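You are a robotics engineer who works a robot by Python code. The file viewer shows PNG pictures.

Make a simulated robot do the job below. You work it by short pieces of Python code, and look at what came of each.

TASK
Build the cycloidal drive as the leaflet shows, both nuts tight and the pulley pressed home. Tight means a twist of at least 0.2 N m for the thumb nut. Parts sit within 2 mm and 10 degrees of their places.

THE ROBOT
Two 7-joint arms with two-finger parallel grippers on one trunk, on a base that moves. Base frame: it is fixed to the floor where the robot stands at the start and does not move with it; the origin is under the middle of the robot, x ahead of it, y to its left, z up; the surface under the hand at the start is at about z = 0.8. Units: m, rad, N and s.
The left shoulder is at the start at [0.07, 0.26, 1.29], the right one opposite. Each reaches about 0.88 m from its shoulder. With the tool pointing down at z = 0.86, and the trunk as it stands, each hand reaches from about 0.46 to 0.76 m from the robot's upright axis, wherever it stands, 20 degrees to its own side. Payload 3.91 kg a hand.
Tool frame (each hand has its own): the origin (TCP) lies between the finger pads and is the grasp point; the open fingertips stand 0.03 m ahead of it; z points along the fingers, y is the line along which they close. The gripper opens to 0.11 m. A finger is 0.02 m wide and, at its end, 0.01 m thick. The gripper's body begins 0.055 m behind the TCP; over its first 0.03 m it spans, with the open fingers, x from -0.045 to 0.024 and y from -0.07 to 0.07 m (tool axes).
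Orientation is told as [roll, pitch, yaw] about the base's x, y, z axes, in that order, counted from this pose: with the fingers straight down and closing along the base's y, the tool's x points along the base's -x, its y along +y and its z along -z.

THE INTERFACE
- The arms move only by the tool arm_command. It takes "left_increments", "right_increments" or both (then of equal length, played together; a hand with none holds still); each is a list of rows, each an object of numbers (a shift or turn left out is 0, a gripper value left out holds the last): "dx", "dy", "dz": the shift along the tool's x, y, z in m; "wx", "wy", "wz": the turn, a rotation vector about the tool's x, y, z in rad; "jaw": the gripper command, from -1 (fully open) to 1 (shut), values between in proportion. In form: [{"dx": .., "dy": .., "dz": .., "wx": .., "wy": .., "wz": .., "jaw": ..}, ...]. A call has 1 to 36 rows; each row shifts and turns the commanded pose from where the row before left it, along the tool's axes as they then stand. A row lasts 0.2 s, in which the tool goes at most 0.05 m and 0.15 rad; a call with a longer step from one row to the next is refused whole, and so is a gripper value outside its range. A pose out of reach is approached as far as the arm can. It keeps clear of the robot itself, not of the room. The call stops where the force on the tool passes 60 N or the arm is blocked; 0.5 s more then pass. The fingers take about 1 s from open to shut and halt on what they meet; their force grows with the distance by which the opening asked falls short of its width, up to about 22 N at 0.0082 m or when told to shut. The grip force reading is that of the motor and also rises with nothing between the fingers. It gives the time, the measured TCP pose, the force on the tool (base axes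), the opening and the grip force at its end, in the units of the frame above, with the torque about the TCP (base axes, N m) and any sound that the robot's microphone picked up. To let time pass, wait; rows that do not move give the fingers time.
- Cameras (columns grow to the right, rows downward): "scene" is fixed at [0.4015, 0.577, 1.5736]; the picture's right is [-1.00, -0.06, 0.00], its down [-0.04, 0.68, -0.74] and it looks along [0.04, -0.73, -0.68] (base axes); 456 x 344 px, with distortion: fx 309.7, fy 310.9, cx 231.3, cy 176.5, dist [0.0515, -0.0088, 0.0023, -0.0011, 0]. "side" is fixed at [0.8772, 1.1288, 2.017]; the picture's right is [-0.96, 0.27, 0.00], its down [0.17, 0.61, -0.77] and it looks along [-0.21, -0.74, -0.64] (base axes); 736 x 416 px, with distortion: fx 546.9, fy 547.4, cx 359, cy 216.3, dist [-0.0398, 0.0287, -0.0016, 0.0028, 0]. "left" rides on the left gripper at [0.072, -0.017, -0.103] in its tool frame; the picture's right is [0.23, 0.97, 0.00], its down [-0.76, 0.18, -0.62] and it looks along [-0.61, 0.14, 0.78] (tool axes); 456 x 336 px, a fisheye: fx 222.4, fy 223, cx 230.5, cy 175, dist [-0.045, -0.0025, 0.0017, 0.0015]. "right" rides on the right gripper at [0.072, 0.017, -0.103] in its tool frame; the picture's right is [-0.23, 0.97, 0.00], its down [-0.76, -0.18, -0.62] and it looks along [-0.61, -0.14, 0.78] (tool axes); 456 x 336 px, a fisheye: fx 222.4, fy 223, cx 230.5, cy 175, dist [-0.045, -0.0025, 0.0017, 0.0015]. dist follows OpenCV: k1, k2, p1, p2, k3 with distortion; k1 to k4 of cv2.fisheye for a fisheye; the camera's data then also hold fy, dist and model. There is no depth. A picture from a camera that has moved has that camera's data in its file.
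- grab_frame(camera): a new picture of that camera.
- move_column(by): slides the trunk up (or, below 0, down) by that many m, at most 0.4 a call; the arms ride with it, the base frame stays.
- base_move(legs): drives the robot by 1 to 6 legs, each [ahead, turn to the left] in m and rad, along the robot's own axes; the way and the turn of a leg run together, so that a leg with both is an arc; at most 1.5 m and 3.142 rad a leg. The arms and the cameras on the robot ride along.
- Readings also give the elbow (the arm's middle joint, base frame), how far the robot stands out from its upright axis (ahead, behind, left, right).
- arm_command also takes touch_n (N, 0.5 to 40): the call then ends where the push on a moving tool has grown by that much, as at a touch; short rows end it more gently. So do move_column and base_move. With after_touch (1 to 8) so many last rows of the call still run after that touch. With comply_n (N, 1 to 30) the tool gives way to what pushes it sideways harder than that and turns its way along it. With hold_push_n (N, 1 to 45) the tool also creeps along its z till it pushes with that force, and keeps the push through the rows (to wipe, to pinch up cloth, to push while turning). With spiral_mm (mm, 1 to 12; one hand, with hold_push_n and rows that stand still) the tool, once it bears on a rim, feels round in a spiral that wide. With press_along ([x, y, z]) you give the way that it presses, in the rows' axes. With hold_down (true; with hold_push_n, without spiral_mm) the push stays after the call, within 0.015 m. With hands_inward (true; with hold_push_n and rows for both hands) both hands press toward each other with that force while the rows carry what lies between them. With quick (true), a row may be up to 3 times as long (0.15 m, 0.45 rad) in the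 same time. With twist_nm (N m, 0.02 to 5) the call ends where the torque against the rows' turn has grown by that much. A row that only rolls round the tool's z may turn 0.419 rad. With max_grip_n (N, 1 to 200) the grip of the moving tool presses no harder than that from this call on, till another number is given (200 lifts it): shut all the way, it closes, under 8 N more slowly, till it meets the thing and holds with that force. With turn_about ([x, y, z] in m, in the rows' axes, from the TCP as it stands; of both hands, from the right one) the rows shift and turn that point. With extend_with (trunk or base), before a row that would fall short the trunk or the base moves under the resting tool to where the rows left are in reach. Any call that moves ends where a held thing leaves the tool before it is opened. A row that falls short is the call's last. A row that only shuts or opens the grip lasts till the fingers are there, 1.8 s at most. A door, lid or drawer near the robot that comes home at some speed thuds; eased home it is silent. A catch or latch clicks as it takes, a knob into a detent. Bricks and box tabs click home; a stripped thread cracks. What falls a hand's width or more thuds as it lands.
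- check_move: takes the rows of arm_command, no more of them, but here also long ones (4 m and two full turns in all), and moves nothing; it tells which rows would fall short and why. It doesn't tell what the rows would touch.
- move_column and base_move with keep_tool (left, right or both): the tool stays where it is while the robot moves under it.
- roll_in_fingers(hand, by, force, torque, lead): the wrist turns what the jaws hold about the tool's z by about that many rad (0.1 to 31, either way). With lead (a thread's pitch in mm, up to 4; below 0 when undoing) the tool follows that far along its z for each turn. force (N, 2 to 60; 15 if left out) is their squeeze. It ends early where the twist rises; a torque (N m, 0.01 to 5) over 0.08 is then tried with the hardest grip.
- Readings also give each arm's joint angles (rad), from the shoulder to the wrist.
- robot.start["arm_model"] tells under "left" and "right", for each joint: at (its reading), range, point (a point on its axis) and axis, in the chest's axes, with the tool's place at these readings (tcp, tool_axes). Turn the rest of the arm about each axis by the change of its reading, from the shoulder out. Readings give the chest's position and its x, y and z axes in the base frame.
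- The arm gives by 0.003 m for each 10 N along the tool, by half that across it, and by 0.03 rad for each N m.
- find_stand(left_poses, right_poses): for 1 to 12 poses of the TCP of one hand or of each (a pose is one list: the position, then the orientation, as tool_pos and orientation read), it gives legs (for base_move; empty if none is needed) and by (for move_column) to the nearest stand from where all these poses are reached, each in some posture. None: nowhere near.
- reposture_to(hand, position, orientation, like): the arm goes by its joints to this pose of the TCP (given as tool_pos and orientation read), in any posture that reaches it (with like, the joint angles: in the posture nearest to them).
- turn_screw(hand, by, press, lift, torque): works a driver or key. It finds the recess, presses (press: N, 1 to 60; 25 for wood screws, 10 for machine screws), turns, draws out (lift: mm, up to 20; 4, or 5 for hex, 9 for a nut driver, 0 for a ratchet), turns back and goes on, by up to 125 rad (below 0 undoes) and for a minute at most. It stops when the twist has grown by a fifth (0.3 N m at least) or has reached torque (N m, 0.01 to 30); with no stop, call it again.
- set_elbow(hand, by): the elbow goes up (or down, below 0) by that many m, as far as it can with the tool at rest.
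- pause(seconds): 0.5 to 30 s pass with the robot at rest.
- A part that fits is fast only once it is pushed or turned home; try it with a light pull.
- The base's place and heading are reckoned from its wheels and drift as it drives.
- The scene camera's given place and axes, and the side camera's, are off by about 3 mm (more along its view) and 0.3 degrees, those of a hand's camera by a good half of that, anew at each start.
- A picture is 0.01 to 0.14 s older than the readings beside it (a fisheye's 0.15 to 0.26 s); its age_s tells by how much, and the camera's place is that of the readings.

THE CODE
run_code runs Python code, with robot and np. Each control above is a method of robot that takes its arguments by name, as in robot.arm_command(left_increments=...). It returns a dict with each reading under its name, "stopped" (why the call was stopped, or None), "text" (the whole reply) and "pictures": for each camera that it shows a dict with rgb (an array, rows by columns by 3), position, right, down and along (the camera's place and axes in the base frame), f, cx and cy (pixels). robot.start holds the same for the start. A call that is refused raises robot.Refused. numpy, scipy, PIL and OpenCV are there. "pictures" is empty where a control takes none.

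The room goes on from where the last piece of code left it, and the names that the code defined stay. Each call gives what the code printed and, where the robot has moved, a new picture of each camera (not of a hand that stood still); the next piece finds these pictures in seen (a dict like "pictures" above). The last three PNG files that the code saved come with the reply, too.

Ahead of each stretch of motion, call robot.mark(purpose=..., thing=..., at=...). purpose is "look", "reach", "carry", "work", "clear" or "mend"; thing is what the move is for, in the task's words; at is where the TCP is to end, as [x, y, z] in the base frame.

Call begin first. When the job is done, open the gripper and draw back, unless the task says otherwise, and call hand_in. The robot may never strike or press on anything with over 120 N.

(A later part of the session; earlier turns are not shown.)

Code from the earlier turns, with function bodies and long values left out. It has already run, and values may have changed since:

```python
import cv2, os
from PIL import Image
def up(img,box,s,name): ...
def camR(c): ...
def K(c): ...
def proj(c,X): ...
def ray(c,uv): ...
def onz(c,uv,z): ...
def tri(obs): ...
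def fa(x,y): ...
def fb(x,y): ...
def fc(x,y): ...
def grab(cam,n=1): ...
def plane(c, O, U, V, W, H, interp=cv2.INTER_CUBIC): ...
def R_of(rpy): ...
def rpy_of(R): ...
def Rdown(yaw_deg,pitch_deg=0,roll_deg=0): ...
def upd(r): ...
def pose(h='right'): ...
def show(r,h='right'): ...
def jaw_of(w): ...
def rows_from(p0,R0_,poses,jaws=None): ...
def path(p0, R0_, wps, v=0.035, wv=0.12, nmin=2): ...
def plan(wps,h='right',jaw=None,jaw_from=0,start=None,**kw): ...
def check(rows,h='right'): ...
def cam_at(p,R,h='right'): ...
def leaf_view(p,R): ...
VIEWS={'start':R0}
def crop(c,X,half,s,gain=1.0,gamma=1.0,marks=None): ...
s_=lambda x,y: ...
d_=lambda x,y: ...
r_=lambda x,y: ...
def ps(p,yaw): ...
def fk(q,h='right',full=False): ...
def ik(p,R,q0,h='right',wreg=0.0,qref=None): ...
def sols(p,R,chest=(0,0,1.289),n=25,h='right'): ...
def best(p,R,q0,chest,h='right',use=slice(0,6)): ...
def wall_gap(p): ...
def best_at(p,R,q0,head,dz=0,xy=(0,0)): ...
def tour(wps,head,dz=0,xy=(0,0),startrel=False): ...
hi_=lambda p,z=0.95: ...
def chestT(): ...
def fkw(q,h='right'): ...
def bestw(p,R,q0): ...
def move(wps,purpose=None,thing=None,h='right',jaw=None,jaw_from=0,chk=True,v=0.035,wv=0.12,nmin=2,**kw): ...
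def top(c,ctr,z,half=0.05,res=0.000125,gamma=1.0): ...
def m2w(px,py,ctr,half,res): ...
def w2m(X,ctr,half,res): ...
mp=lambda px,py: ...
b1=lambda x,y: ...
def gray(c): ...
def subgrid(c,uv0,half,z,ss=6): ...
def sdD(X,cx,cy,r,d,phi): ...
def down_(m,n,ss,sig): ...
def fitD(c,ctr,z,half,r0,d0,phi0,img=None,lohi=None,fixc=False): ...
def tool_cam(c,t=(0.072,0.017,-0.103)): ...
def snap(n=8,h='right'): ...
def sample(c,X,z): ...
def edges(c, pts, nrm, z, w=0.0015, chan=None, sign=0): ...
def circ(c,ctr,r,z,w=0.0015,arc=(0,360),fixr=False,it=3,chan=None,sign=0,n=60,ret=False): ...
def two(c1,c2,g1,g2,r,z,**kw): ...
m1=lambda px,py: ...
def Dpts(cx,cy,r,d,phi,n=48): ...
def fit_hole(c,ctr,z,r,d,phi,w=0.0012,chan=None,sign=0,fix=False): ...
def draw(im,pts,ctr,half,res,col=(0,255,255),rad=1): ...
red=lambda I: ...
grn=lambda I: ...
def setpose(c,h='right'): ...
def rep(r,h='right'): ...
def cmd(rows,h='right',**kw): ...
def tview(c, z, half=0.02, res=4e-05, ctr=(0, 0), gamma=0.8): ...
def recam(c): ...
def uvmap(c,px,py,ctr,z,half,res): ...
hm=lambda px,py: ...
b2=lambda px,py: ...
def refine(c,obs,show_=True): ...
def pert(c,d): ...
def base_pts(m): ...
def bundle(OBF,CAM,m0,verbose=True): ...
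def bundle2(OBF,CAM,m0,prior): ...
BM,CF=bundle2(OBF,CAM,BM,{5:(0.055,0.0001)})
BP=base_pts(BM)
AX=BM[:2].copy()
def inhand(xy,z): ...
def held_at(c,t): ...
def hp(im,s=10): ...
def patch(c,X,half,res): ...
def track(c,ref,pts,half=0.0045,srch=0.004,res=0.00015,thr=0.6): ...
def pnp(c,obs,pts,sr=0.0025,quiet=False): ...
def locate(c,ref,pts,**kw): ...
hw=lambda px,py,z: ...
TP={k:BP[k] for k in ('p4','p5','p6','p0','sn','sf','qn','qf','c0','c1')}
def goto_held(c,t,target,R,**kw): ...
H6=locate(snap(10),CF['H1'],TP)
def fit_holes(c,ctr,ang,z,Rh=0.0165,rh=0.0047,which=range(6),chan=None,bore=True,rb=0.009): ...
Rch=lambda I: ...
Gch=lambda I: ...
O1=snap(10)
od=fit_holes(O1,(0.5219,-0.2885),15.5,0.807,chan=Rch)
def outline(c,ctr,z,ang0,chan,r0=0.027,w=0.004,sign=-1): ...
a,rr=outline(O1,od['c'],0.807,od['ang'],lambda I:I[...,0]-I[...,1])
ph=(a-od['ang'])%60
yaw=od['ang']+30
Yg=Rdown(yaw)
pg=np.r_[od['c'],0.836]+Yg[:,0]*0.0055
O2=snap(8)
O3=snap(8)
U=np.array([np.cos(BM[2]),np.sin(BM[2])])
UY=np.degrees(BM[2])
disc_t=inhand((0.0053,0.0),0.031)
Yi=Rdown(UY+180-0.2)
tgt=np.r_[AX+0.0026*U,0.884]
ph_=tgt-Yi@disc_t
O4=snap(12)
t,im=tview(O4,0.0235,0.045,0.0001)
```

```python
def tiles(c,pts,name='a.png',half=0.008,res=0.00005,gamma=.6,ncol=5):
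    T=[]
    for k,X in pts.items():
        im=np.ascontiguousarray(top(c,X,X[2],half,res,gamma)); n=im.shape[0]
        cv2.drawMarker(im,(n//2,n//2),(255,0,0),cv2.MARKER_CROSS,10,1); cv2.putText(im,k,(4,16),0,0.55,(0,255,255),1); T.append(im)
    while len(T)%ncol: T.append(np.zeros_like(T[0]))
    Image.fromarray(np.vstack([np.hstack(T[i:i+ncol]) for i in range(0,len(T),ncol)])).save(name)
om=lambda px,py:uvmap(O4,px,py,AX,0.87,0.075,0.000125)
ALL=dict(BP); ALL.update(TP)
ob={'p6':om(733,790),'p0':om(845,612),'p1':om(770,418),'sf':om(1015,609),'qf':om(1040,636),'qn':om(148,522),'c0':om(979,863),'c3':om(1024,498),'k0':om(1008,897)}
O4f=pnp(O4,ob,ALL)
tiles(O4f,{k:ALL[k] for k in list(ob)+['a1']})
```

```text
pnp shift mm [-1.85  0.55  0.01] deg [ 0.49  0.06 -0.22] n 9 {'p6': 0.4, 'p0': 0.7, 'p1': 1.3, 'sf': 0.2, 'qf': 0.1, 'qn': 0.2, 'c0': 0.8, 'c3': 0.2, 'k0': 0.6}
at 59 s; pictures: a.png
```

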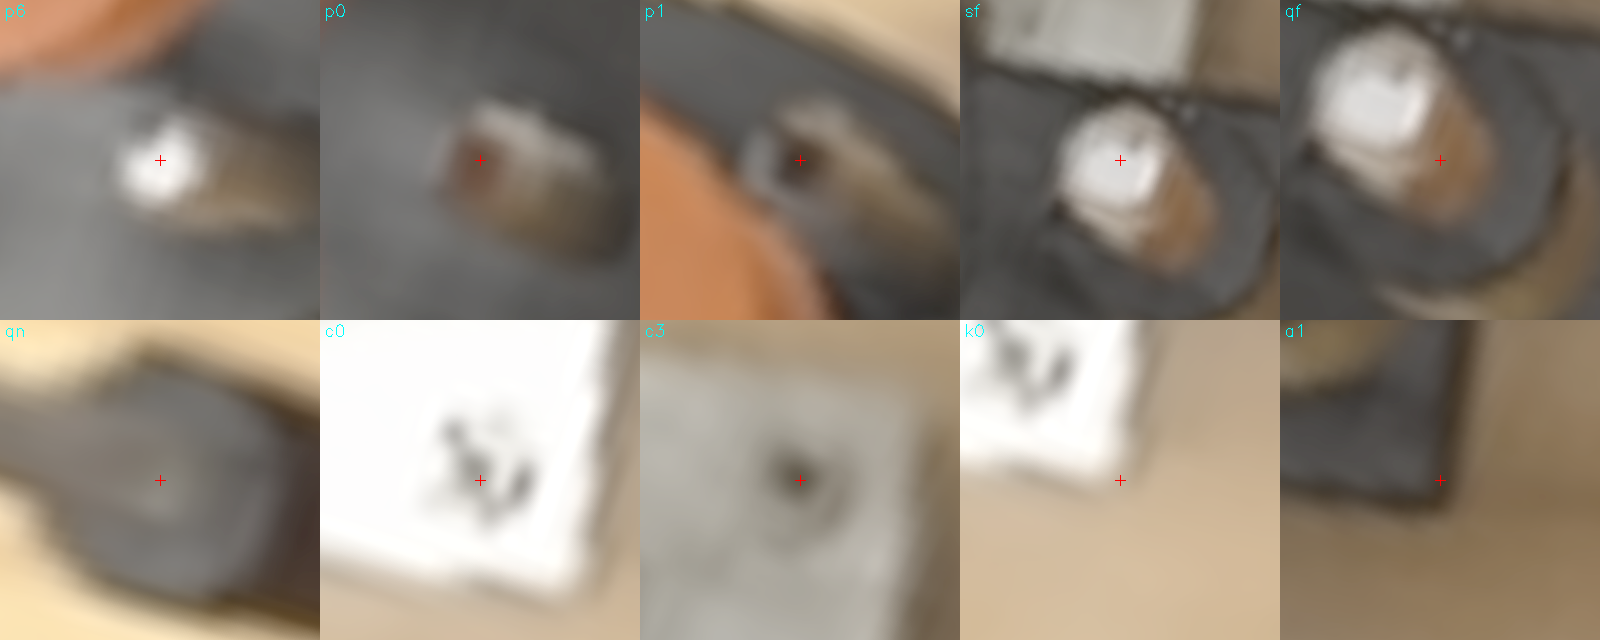

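```python
disc_t=inhand((0.0055,0.0),0.031); tg2=AX+np.array([-0.00038,-0.0026])
def where(c,t,tg): 
    X=held_at(c,t); print('held pt',X,'off mm',np.round((X[:2]-tg[:2])*1000,2),'rpy',np.round(np.degrees(rpy_of(c['R'])),2)); return X
where(O4f,disc_t,tg2)
Yi=Rdown(82.5)
r=goto_held(O4f,disc_t,np.r_[tg2,0.8725],Yi,purpose='carry',thing='orange disc',v=0.008)
TP2={k:ALL[k] for k in ('p6','p0','p1','sf','qf','qn','c0','c3','k0','a1')}
TP2['k3']=onz(O4f,om(1058,470),0.8025)[0]; TP2['a2']=onz(O4f,om(1134,590),0.851)[0]; TP2['a3']=onz(O4f,om(930,738),0.851)[0]; TP2['a4']=onz(O4f,om(948,563),0.851)[0]
O5=locate(snap(10),O4f,TP2); VIEWS['O5']=O5
where(O5,disc_t,tg2)
Image.fromarray(draw(top(O5,AX,0.87,0.06,0.0001,.7),onz(O5,proj(O5,list(BP.values())),0.87)[:,:2],AX,0.06,0.0001,(255,0,0),2)).save('b.png')
```

```text
held pt [ 0.6294 -0.4795  0.8837] off mm [-0.02  3.07] rpy [-0.27 -0.43 82.18]
t 59.8 stopped None pos [ 0.6291 -0.4869  0.9041] ori(deg) [ 0.06  0.69 82.33] F [-0.2, 0.3, 0.6] T [0.0, 0.02, 0.02] w 0.0568 grip 22.4
   err mm [0.38 1.14 0.6 ] deg [-0.67  0.15 -0.17] q [1.094, 1.538, -1.555, 1.274, -1.131, 0.105, 0.426]
    ["right joints allow a turn about the tool's z of: [2.443, -3.316]"]
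snap tcp [ 0.6287 -0.4874  0.9044] diff mm [-0.8 -1.1  0.7]
pnp shift mm [-0.17  0.28 -0.65] deg [0.39 0.01 0.  ] n 11 {'p6': 0.4, 'p0': 0.2, 'sf': 0.1, 'qf': 0.7, 'c0': 0.1, 'c3': 0.5, 'k0': 0.1, 'a1': 0.1, 'k3': 0.1, 'a2': 0.1, 'a4': 0.6}
held pt [ 0.6292 -0.4819  0.8728] off mm [-0.28  0.74] rpy [ 0.19  0.31 82.28]
at 60 s; pictures: scene, right, side, b.png
```

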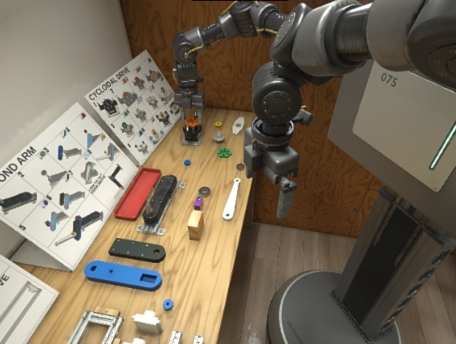

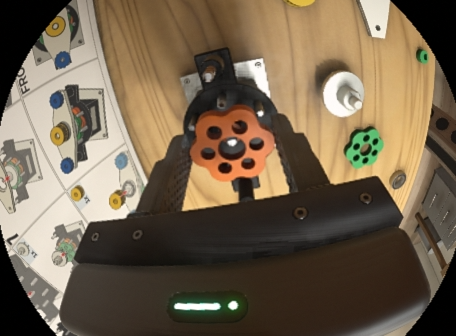

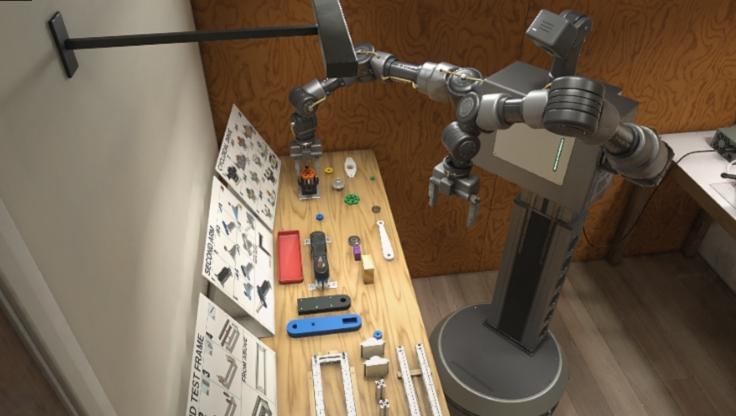

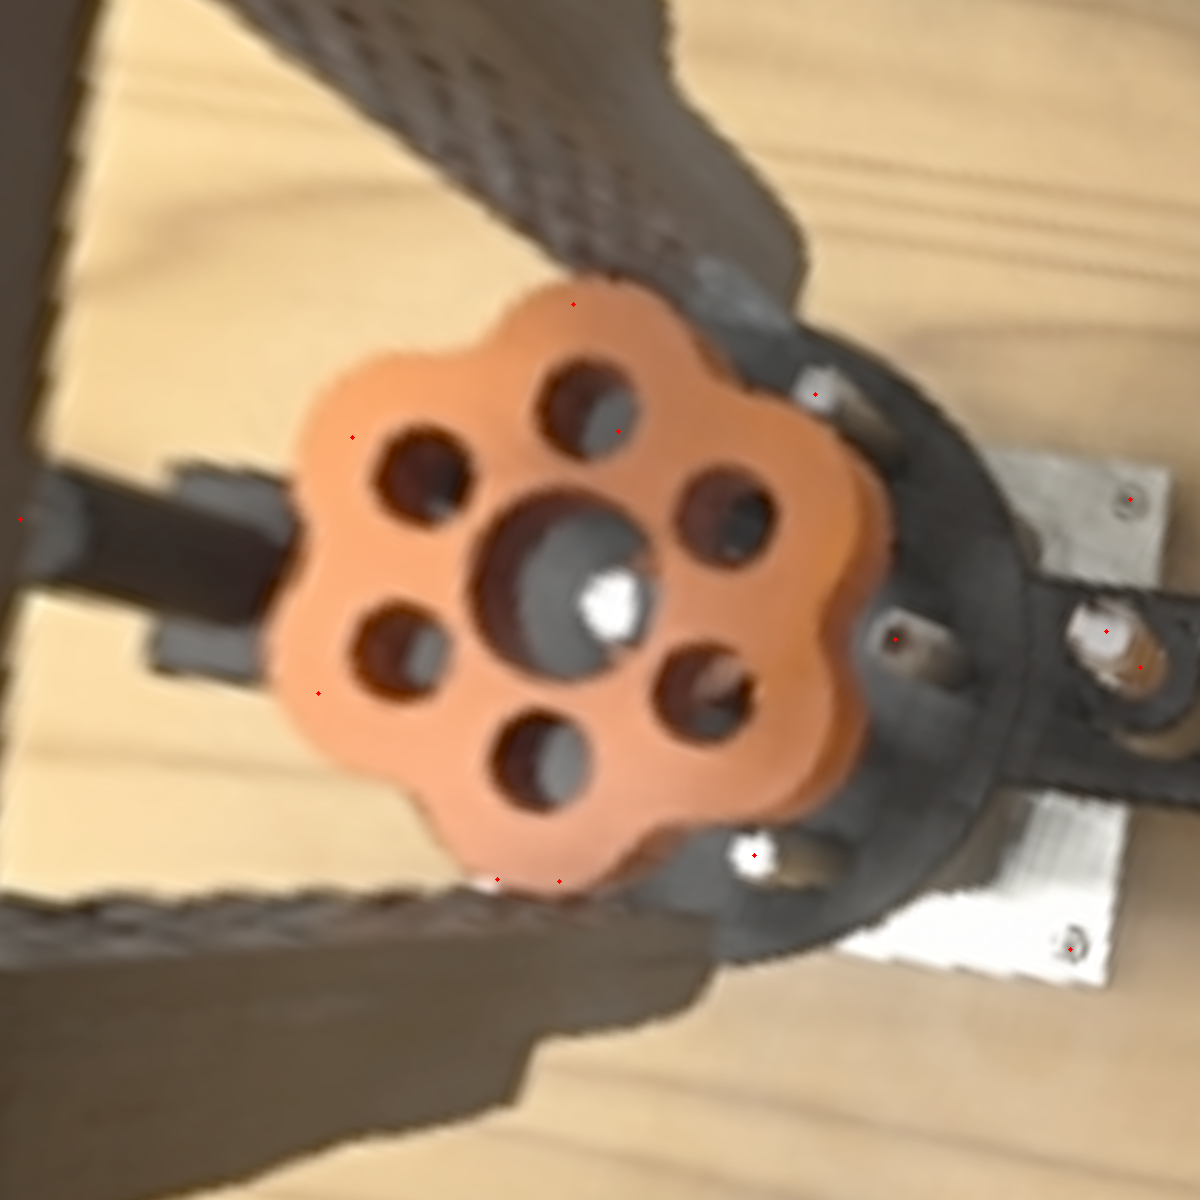

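```python
def wrow(d,R,rot=(0,0,0)):
    t=R.T@np.array(d,float); w=R.T@np.radians(rot)
    return dict(dx=float(t[0]),dy=float(t[1]),dz=float(t[2]),wx=float(w[0]),wy=float(w[1]),wz=float(w[2]))
R=O5['R']
robot.mark(purpose='work',thing='orange disc',at=[0.6288,-0.488,0.883])
rows=[wrow((0.0003,-0.0008,-0.0005),R,(0,0,0.15))]+[wrow((0,0,-0.0008),R)]*6+[wrow((0,0,-0.0012),R)]*16
r=cmd(rows,touch_n=3)
O6=locate(snap(8),O5,TP2); VIEWS['O6']=O6
where(O6,disc_t,tg2)
t,im=tview(O6,0.0235,0.045,0.0001); Image.fromarray(im).save('a.png')
print(fit_holes(t,(0.0049,0),30,-0.0235,chan=Rch))
```

```text
t 63.1 stopped stopped in row 14 (right hand): the force on the tool changed by as much as was asked; the commanded pose now lies on the row's line, as far along as the tool got pos [ 0.6295 -0.4886  0.8921] ori(deg) [ 0.17  0.74 82.68] F [-0.8, 0.7, -0.7] T [0.04, 0.02, 0.04] w 0.0568 grip 21.8
    ["right joints allow a turn about the tool's z of: [2.443, -3.316]", "stopped in row 14 (right hand): the force on the tool changed by as much as was asked; the commanded pose now lies on the row's line, as far along as the tool got"]
snap tcp [ 0.6296 -0.4881  0.8925] diff mm [0.3 0.9 0.7]
pnp shift mm [-0.83  0.5  -0.95] deg [ 0.17  0.02 -0.01] n 11 {'p6': 0.1, 'p1': 1.0, 'sf': 0.2, 'qf': 1.1, 'c0': 0.1, 'c3': 0.3, 'k0': 0.1, 'a1': 0.2, 'k3': 0.3, 'a2': 0.1, 'a4': 0.3}
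held pt [ 0.6293 -0.4824  0.8605] off mm [-0.08  0.16] rpy [ 0.22  0.5  82.73]
{'c': array([ 0.0051, -0.    ]), 'ang': np.float64(30.15853707788577), 'Rh': np.float64(16.340818963395968), 'res': array([0.08, 0.09, 0.14, 0.13, 0.11, 0.1 ]), 'rh': np.float64(4.8353442039133), 'bore': (array([0.01, 0.  ]), np.float64(9.16))}
at 63 s; pictures: scene, right, side, a.png
```

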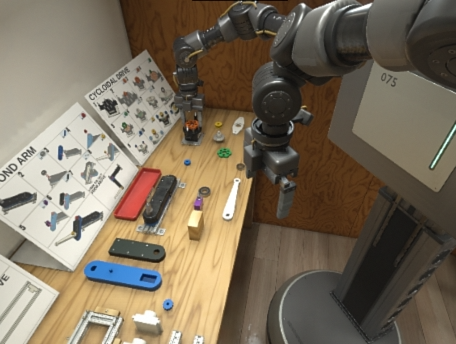

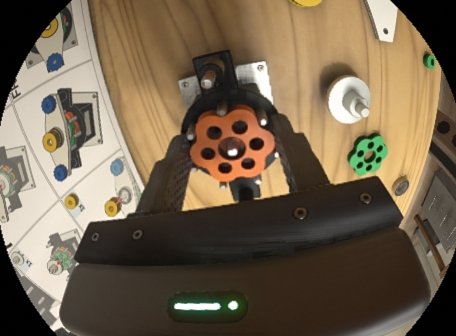

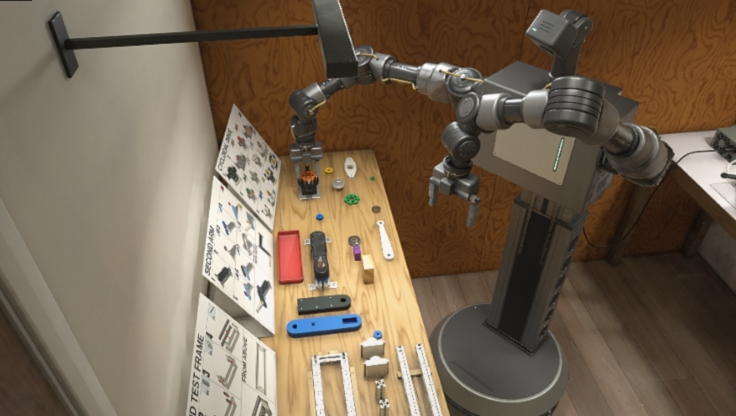

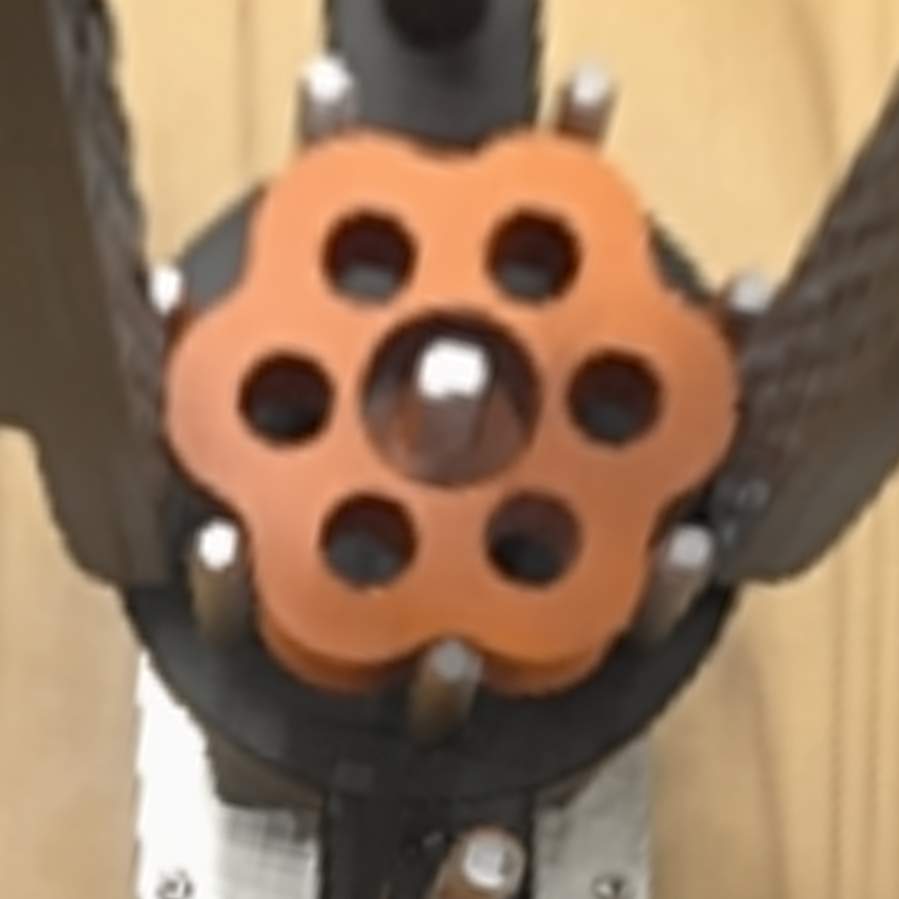

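```python
r=cmd([{}]*3,hold_push_n=6,spiral_mm=1.5)
O7=locate(snap(8),O6,TP2); VIEWS['O7']=O7
where(O7,disc_t,tg2)
t,im=tview(O7,0.0235,0.045,0.0001); Image.fromarray(im).save('a.png')
print(fit_holes(t,(0.0049,0),30,-0.0235,chan=Rch))
```

```text
t 80.3 stopped None pos [ 0.6291 -0.4878  0.89  ] ori(deg) [-0.29  0.23 83.42] F [-0.9, 4.2, 3.7] T [0.16, -0.02, -0.07] w 0.0568 grip 21.6
    ['right_mean force: [0.32, 2.16, 5.71]', "right joints allow a turn about the tool's z of: [2.618, -3.316]", 'the right tool went since the first touch: [0.0002, -0.0002, -0.0002]']
snap tcp [ 0.6295 -0.4883  0.8905] diff mm [ 0.8 -0.9  1. ]
pnp shift mm [-0.58  0.45 -0.03] deg [ 0.03  0.3  -1.17] n 13 {'p6': 0.1, 'p0': 0.4, 'p1': 0.2, 'sf': 0.2, 'qf': 0.3, 'c0': 0.1, 'c3': 0.2, 'k0': 0.4, 'a1': 0.1, 'k3': 0.1, 'a2': 0.2, 'a3': 0.3, 'a4': 0.3}
held pt [ 0.6296 -0.4825  0.8594] off mm [0.14 0.14] rpy [ 0.09  0.17 82.28]
{'c': array([ 0.0052, -0.    ]), 'ang': np.float64(30.06729983194314), 'Rh': np.float64(16.436858465333902), 'res': array([0.09, 0.12, 0.11, 0.04, 0.08, 0.03]), 'rh': np.float64(4.88943522633117), 'bore': (array([0.02, 0.01]), np.float64(9.24))}
at 80 s; pictures: scene, side, a.png
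```

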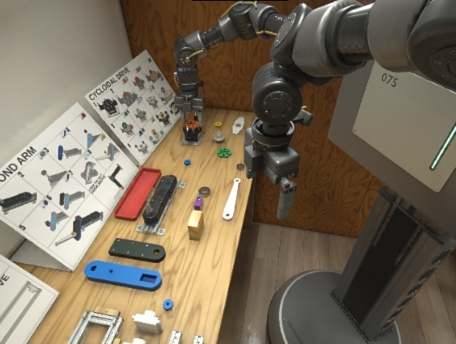

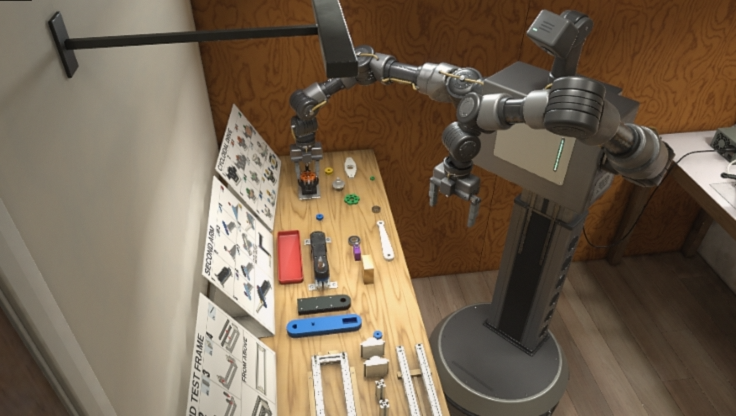

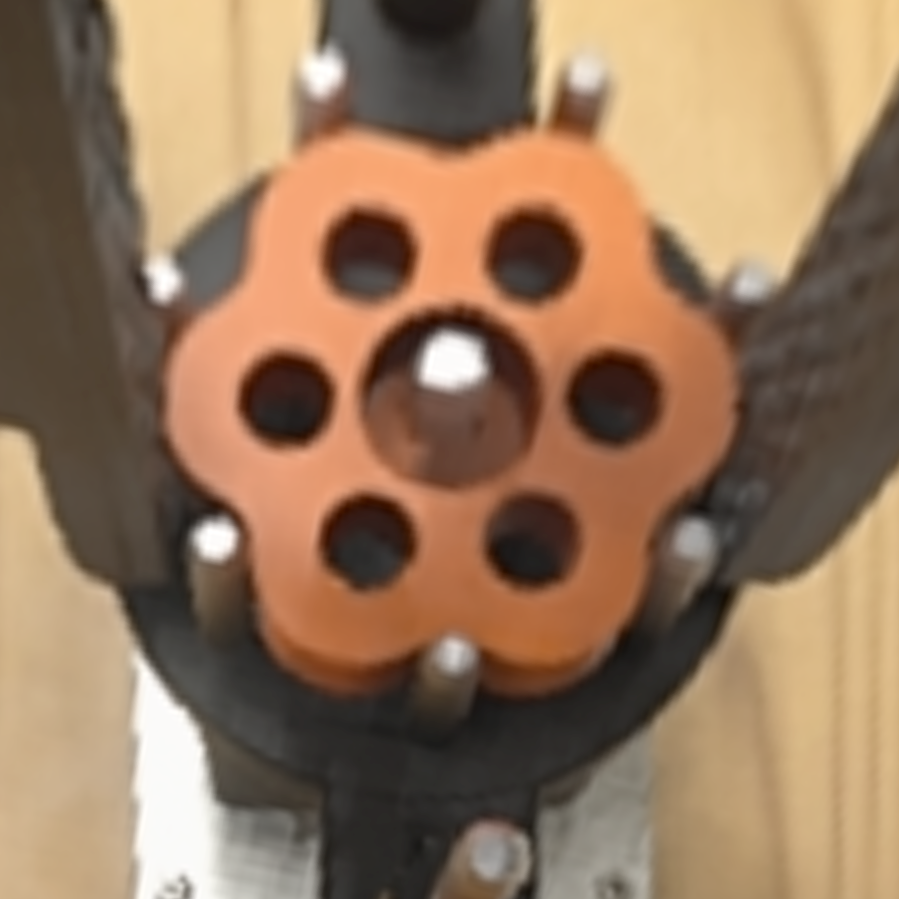

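```python
def ft(n=6,h='right'):
    F=[];T=[]
    for i in range(n):
        r=upd(robot.pause(seconds=0.5)); F.append(r[h+'_ft_force']); T.append(r[h+'_torque'])
    print('F',np.mean(F,0),'T',np.mean(T,0),'+-',np.std(T,0)/np.sqrt(n)); return np.mean(F,0),np.mean(T,0)
ft(4)
def circ_pts(c0,r,n=72): a=np.linspace(0,2*np.pi,n,endpoint=False); return np.array(c0[:2])+r*np.c_[np.cos(a),np.sin(a)]
ims=[]
for c in (O6,O7,H6):
    im=top(c,AX,0.859,0.016,0.00005,.55)
    im=draw(im,circ_pts(AX,0.004),AX,0.016,0.00005,(0,255,255),0)
    im=draw(im,circ_pts(held_at(O7,disc_t),0.0092),AX,0.016,0.00005,(0,255,0),0)
    ims.append(im)
Image.fromarray(np.hstack(ims)).save('a.png')
```

```text
F [-0.55   4.15   4.075] T [ 0.1325 -0.0175 -0.0275] +- [0.0114 0.0054 0.0041]
at 82 s; pictures: scene, side, a.png
```

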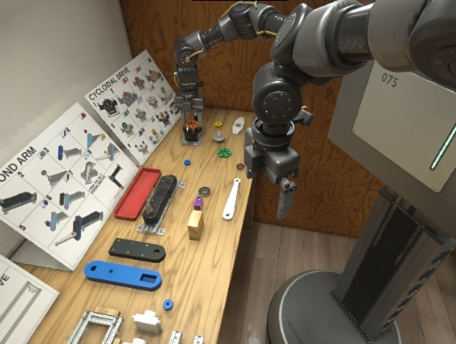

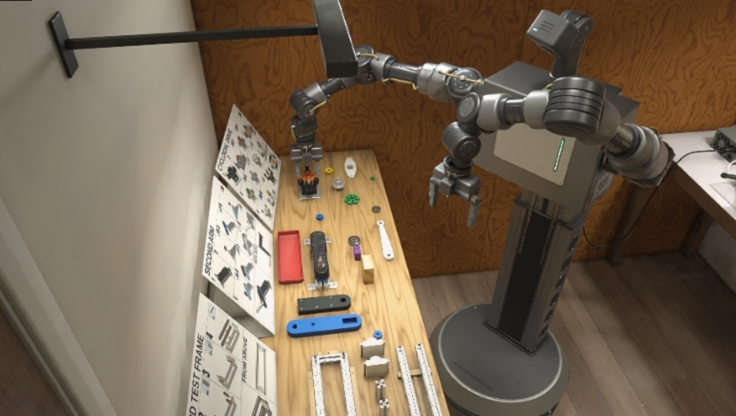

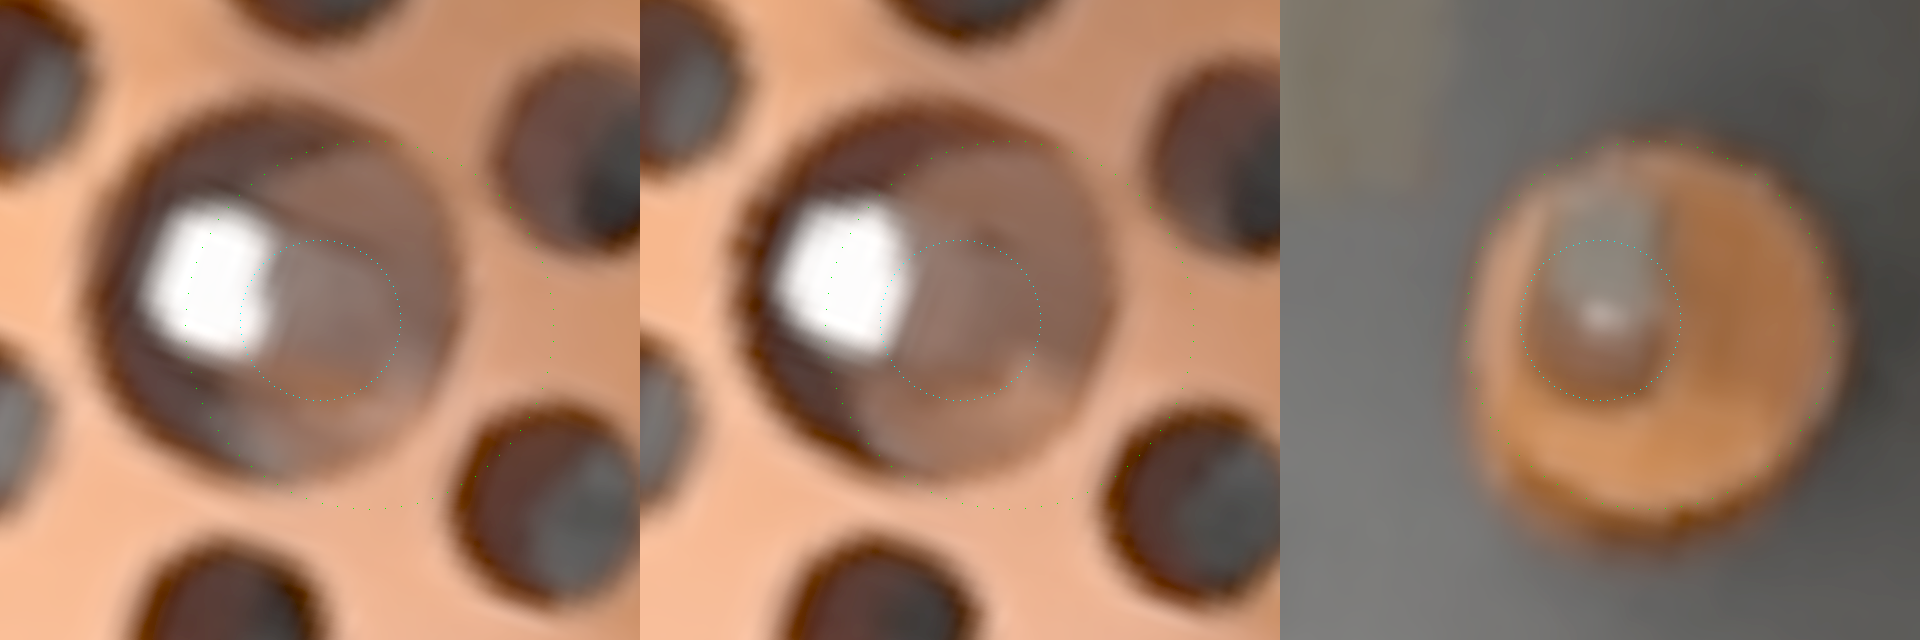

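```python
R=O7['R']
rows=[wrow((0.00016,0.0001,0),R,(0,0,-0.35))]*6+[{}]*6
r=cmd(rows,hold_push_n=4,turn_about=disc_t.tolist())
O8=locate(snap(8),O6,TP2); VIEWS['O8']=O8
where(O8,disc_t,tg2)
t,im=tview(O8,0.0235,0.045,0.0001); Image.fromarray(im).save('a.png')
print(fit_holes(t,(0.0049,0),30,-0.0235,chan=Rch))
```

```text
t 85.1 stopped None pos [ 0.6303 -0.4897  0.887 ] ori(deg) [ 0.06  0.34 80.79] F [-0.5, 4.9, 2.2] T [0.08, 0.05, 0.06] w 0.0568 grip 21.6
    ['right_mean force: [-0.83, 4.63, 1.74]', "right joints allow a turn about the tool's z of: [2.443, -3.491]"]
snap tcp [ 0.6303 -0.489   0.8869] diff mm [ 0.1  1.3 -0.2]
pnp shift mm [-0.85  1.23  0.36] deg [0.12 0.04 0.01] n 12 {'p6': 0.1, 'p1': 0.3, 'sf': 0.9, 'qf': 0.9, 'c0': 0.1, 'c3': 0.2, 'k0': 0.1, 'a1': 0.1, 'k3': 0.2, 'a2': 0.2, 'a3': 0.4, 'a4': 0.5}
held pt [ 0.6303 -0.4825  0.8562] off mm [0.84 0.13] rpy [ 0.12  0.2  80.83]
{'c': array([ 0.0052, -0.    ]), 'ang': np.float64(30.032160139695236), 'Rh': np.float64(16.4384135265649), 'res': array([0.08, 0.16, 0.11, 0.03, 0.09, 0.03]), 'rh': np.float64(4.882089480043383), 'bore': (array([0.02, 0.09]), np.float64(9.3))}
at 85 s; pictures: scene, right, side, a.png
```

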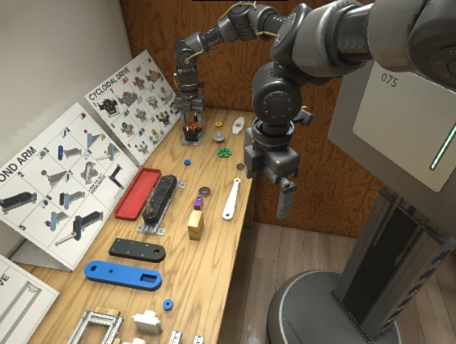

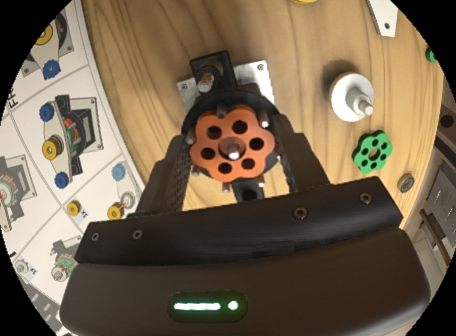

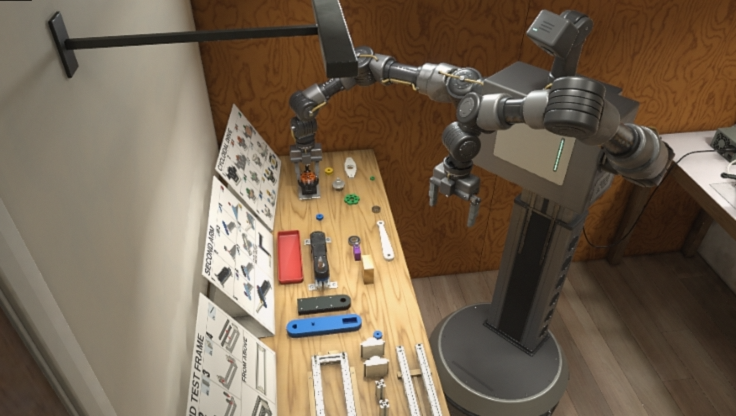

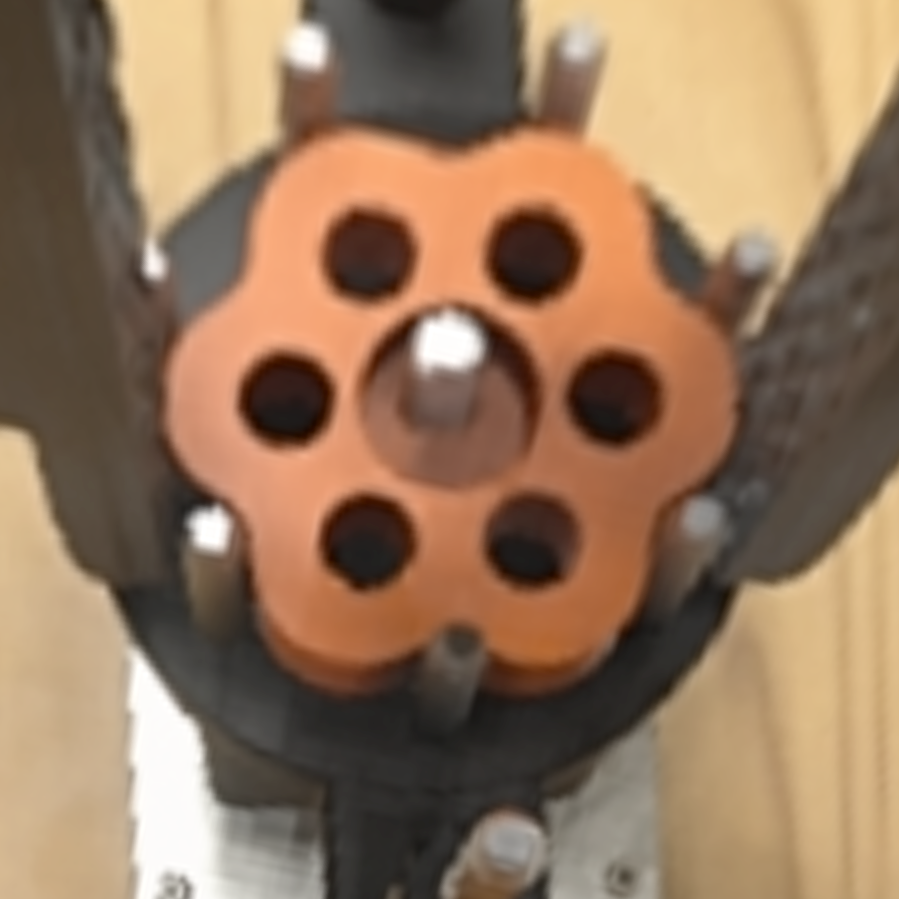

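```python
R=O8['R']
rows=[wrow((0,0.00035,-0.0005),R)]*2+[wrow((0,0,-0.0009),R)]*9
r=cmd(rows,touch_n=6)
O9=locate(snap(8),O8,TP2); VIEWS['O9']=O9
where(O9,disc_t,tg2)
t,im=tview(O9,0.0235,0.045,0.0001); Image.fromarray(im).save('a.png')
print(fit_holes(t,(0.0049,0),30,-0.0235,chan=Rch))
```

```text
t 87.4 stopped stopped in row 9 (right hand): the force on the tool changed by as much as was asked; the commanded pose now lies on the row's line, as far along as the tool got pos [ 0.6306 -0.4886  0.8838] ori(deg) [ 0.06  0.34 80.79] F [0.4, 3.2, -1.3] T [0.11, 0.08, -0.01] w 0.0568 grip 21.5
    ["right joints allow a turn about the tool's z of: [2.443, -3.491]", "stopped in row 9 (right hand): the force on the tool changed by as much as was asked; the commanded pose now lies on the row's line, as far along as the tool got"]
snap tcp [ 0.6303 -0.4887  0.8828] diff mm [-0.6 -0.1 -1.9]
pnp shift mm [-0.74  0.92 -1.16] deg [ 0.    0.1  -0.03] n 12 {'p6': 0.7, 'p1': 0.3, 'sf': 0.6, 'qf': 0.2, 'c0': 0.2, 'c3': 0.0, 'k0': 0.1, 'a1': 0.1, 'k3': 0.1, 'a2': 0.1, 'a3': 0.6, 'a4': 0.6}
held pt [ 0.6303 -0.4825  0.8506] off mm [0.89 0.11] rpy [ 0.15  0.33 80.72]
{'c': array([ 0.0052, -0.    ]), 'ang': np.float64(30.075121126290284), 'Rh': np.float64(16.3893984814425), 'res': array([0.05, 0.08, 0.11, 0.11, 0.07, 0.06]), 'rh': np.float64(4.836299015499851), 'bore': (array([0.22, 0.15]), np.float64(9.64))}
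at 87 s; pictures: scene, right, side, a.png
```

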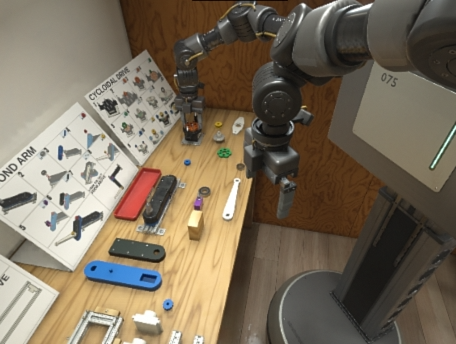

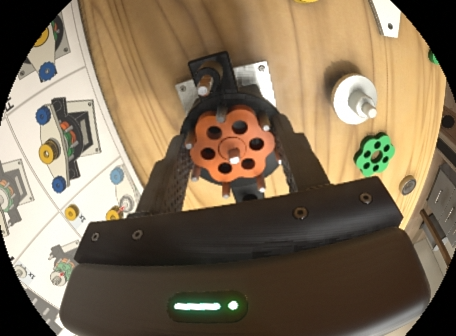

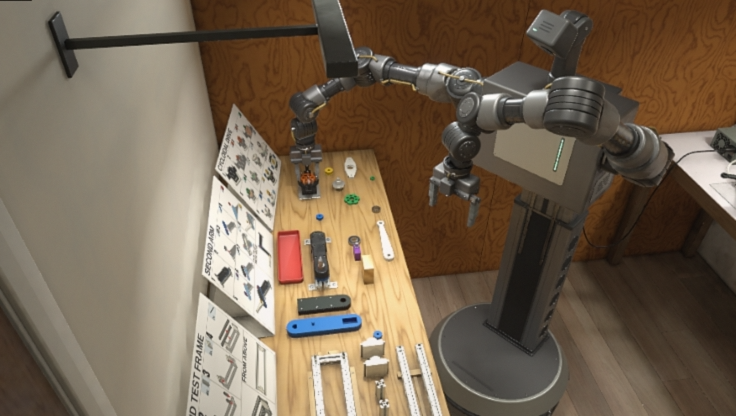

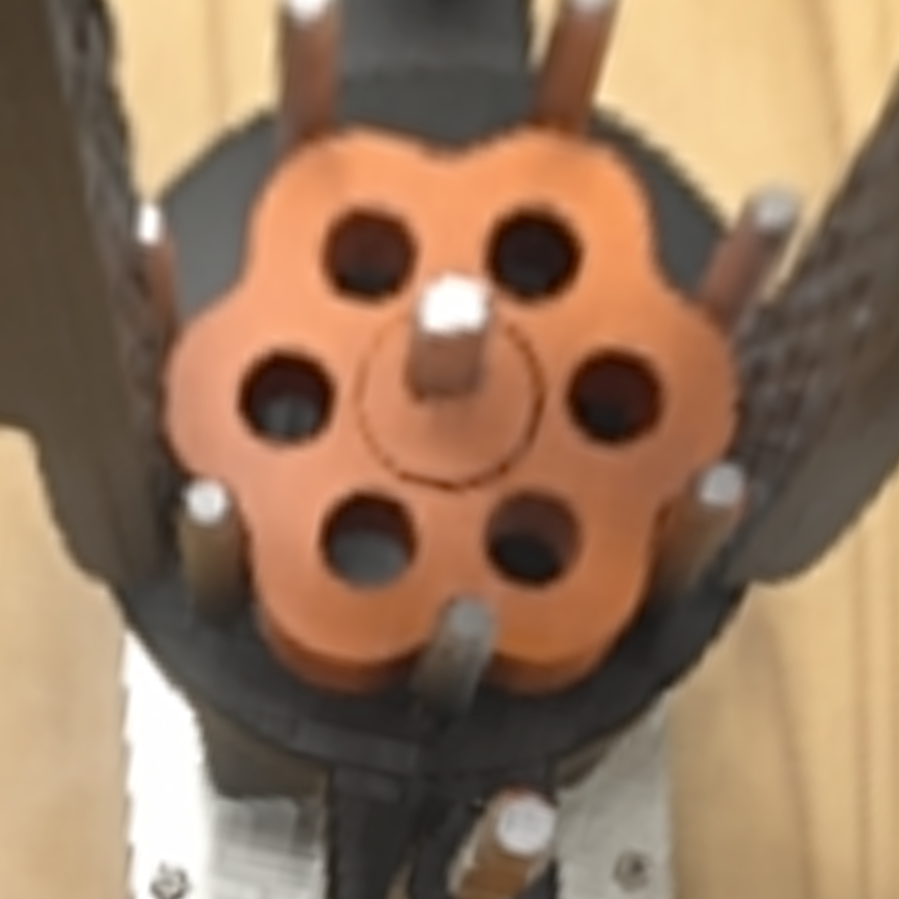

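```python
robot.mark(purpose='clear',thing='orange disc',at=[0.630,-0.488,0.925])
r=cmd([{'jaw':jaw_of(0.066)},{'dz':-0.003},{'dz':-0.008},{'dz':-0.014},{'dz':-0.012},{'dz':-0.006}])
O10=locate(snap(12),O4f,TP2); VIEWS['O10']=O10
o10=fit_holes(O10,AX+[0.0005,-0.0025],110.8,0.8595,chan=Rch,bore=False); print(o10,(o10['c']-AX)*1000)
Image.fromarray(draw(top(O10,AX,0.87,0.05,0.0001,.7),onz(O10,proj(O10,list(BP.values())),0.87)[:,:2],AX,0.05,0.0001,(255,0,0),2)).save('b.png')
Image.fromarray(np.hstack([top(c,AX,0.87,0.007,0.000035,1.5) for c in (O5,O7,O9,O10)])).save('a.png')
```

```text
t 89.2 stopped None pos [ 0.6308 -0.489   0.9269] ori(deg) [-0.29  0.74 80.84] F [0.4, 0.2, -0.3] T [0.0, 0.01, -0.01] w 0.0658 grip 0.2
    ["right joints allow a turn about the tool's z of: [2.443, -3.316]"]
snap tcp [ 0.6306 -0.489   0.9268] diff mm [-0.5 -0.  -0.2]
pnp shift mm [-1.26  0.27 -5.38] deg [ 0.35 -0.05 -0.16] n 12 {'p6': 0.5, 'sf': 0.3, 'qf': 0.3, 'qn': 0.1, 'c0': 0.3, 'c3': 0.2, 'k0': 0.1, 'a1': 0.2, 'k3': 0.2, 'a2': 0.1, 'a3': 1.1, 'a4': 0.2}
{'c': array([ 0.6299, -0.4834]), 'ang': np.float64(110.76080807361403), 'Rh': np.float64(16.293550287354872), 'res': array([0.05, 0.12, 0.07, 0.15, 0.18, 0.08]), 'rh': np.float64(4.793192518536872)} [ 0.0657 -3.3703]
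at 89 s; pictures: scene, right, side, b.png, a.png
```

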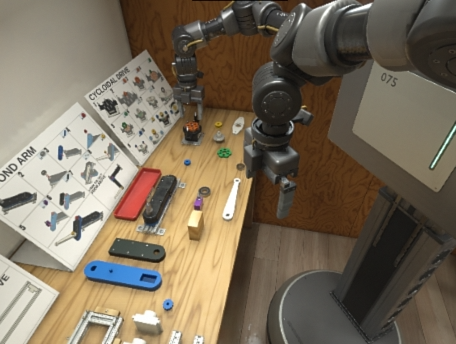

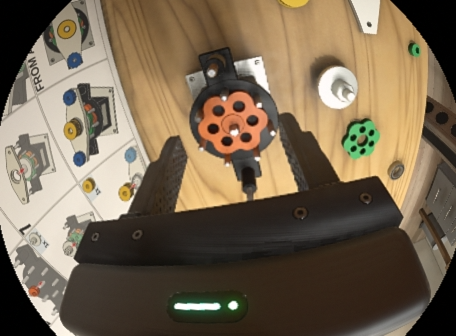

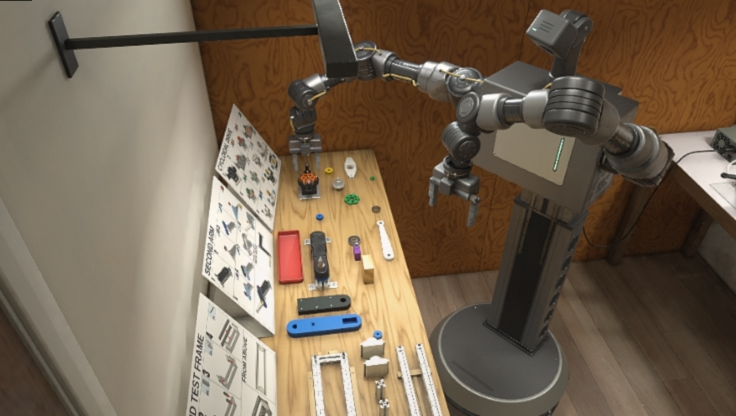

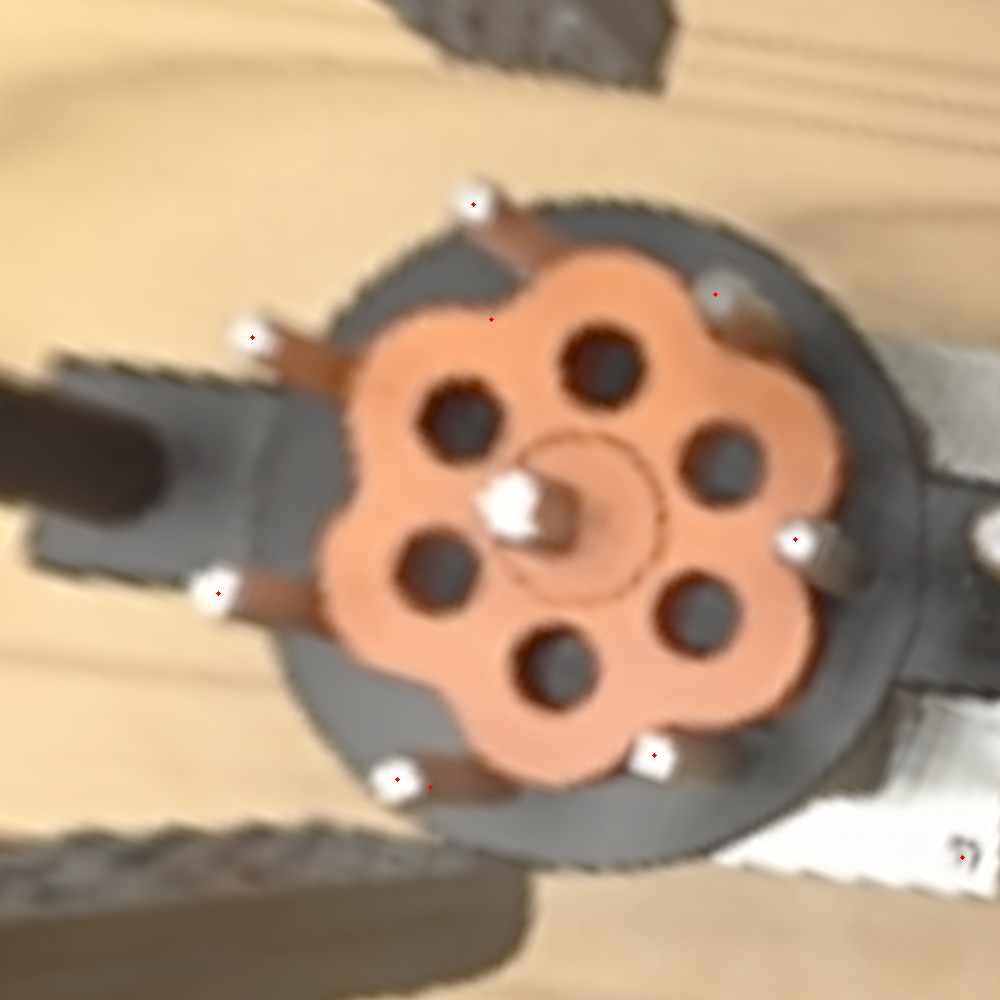

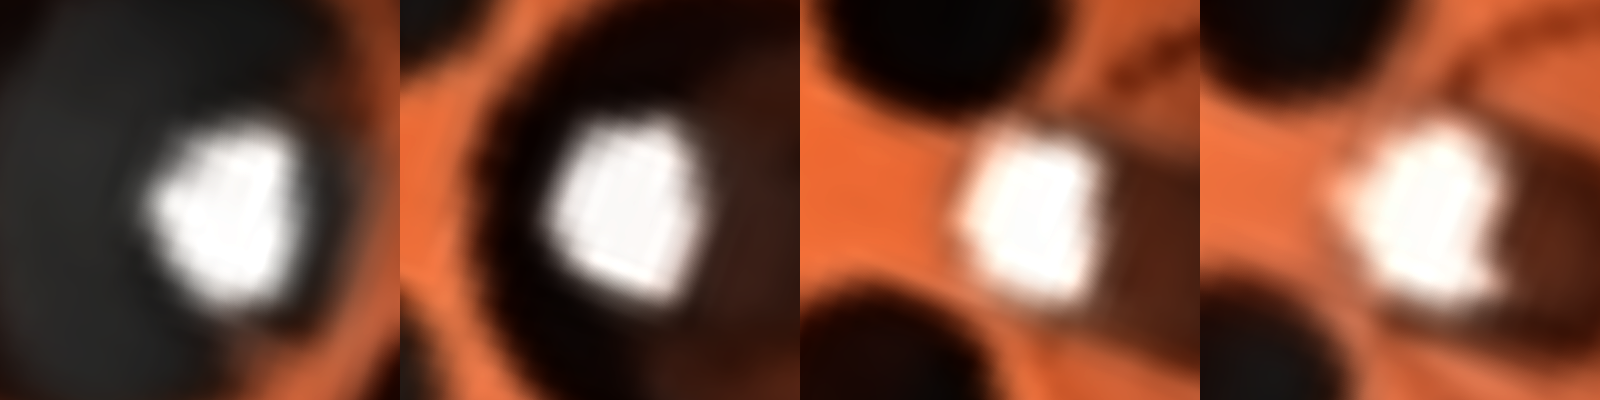

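```python
r=rep(robot.pause(seconds=0.5))
O11=locate(snap(12),O10,TP2); VIEWS['O11']=O11
print(O10['tcp'],O11['tcp'])
for z in (0.8585,0.8595):
    o=fit_holes(O11,AX+[0.0005,-0.0025],110.8,z,chan=Rch,bore=False); print(z,o,(o['c']-AX)*1000)
for c in (O5,O6,O7,O8,O9,O10,O11):
    x,e=fitD(c,AX+[0,-0.0004],0.870,7,3,1.8,np.radians(-95),img=c['f32'][...,2],lohi=(110,235)); print(np.round(x[:4],2),'phi %.1f'%np.degrees(x[4]),round(e,3))
```

```text
t 89.8 stopped None pos [ 0.6307 -0.489   0.9265] ori(deg) [-0.17  0.74 80.84] F [-0.7, 0.2, 0.1] T [0.0, 0.01, -0.01] w 0.0658 grip 0.1
    ['right_mean force: [0.03, 0.24, -0.25]']
snap tcp [ 0.6305 -0.489   0.9264] diff mm [-0.5 -0.  -0.2]
pnp shift mm [-1.01  0.61 -1.5 ] deg [ 0.29 -0.04 -0.07] n 14 {'p6': 0.2, 'p0': 0.1, 'p1': 0.1, 'sf': 0.3, 'qf': 0.4, 'qn': 0.0, 'c0': 0.3, 'c3': 0.2, 'k0': 0.5, 'a1': 0.1, 'k3': 0.1, 'a2': 0.1, 'a3': 0.3, 'a4': 0.2}
[ 0.6293 -0.4888  0.9214] [ 0.6295 -0.4884  0.9249]
0.8585 {'c': array([ 0.6299, -0.483 ]), 'ang': np.float64(110.73495145486112), 'Rh': np.float64(16.28296278108664), 'res': array([0.01, 0.05, 0.08, 0.17, 0.04, 0.07]), 'rh': np.float64(4.814075844109173)} [ 0.1207 -3.0299]
0.8595 {'c': array([ 0.6298, -0.4834]), 'ang': np.float64(110.73491788883146), 'Rh': np.float64(16.185774849647085), 'res': array([0.01, 0.05, 0.08, 0.16, 0.04, 0.07]), 'rh': np.float64(4.785299197981585)} [-0.0493 -3.4508]
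[-0.57 -1.01  2.94  1.77] phi -93.2 0.037
[-0.48 -1.18  2.92  1.67] phi -92.1 0.047
[-0.32 -0.93  2.88  1.87] phi -89.0 0.044
[-0.47 -1.14  2.93  1.73] phi -98.1 0.045
[-0.67 -1.06  2.85  1.78] phi -91.3 0.044
[-0.51 -0.85  3.09  1.91] phi -92.8 0.044
[-0.64 -0.96  3.01  1.74] phi -99.5 0.038
at 90 s; pictures: scene, side
```

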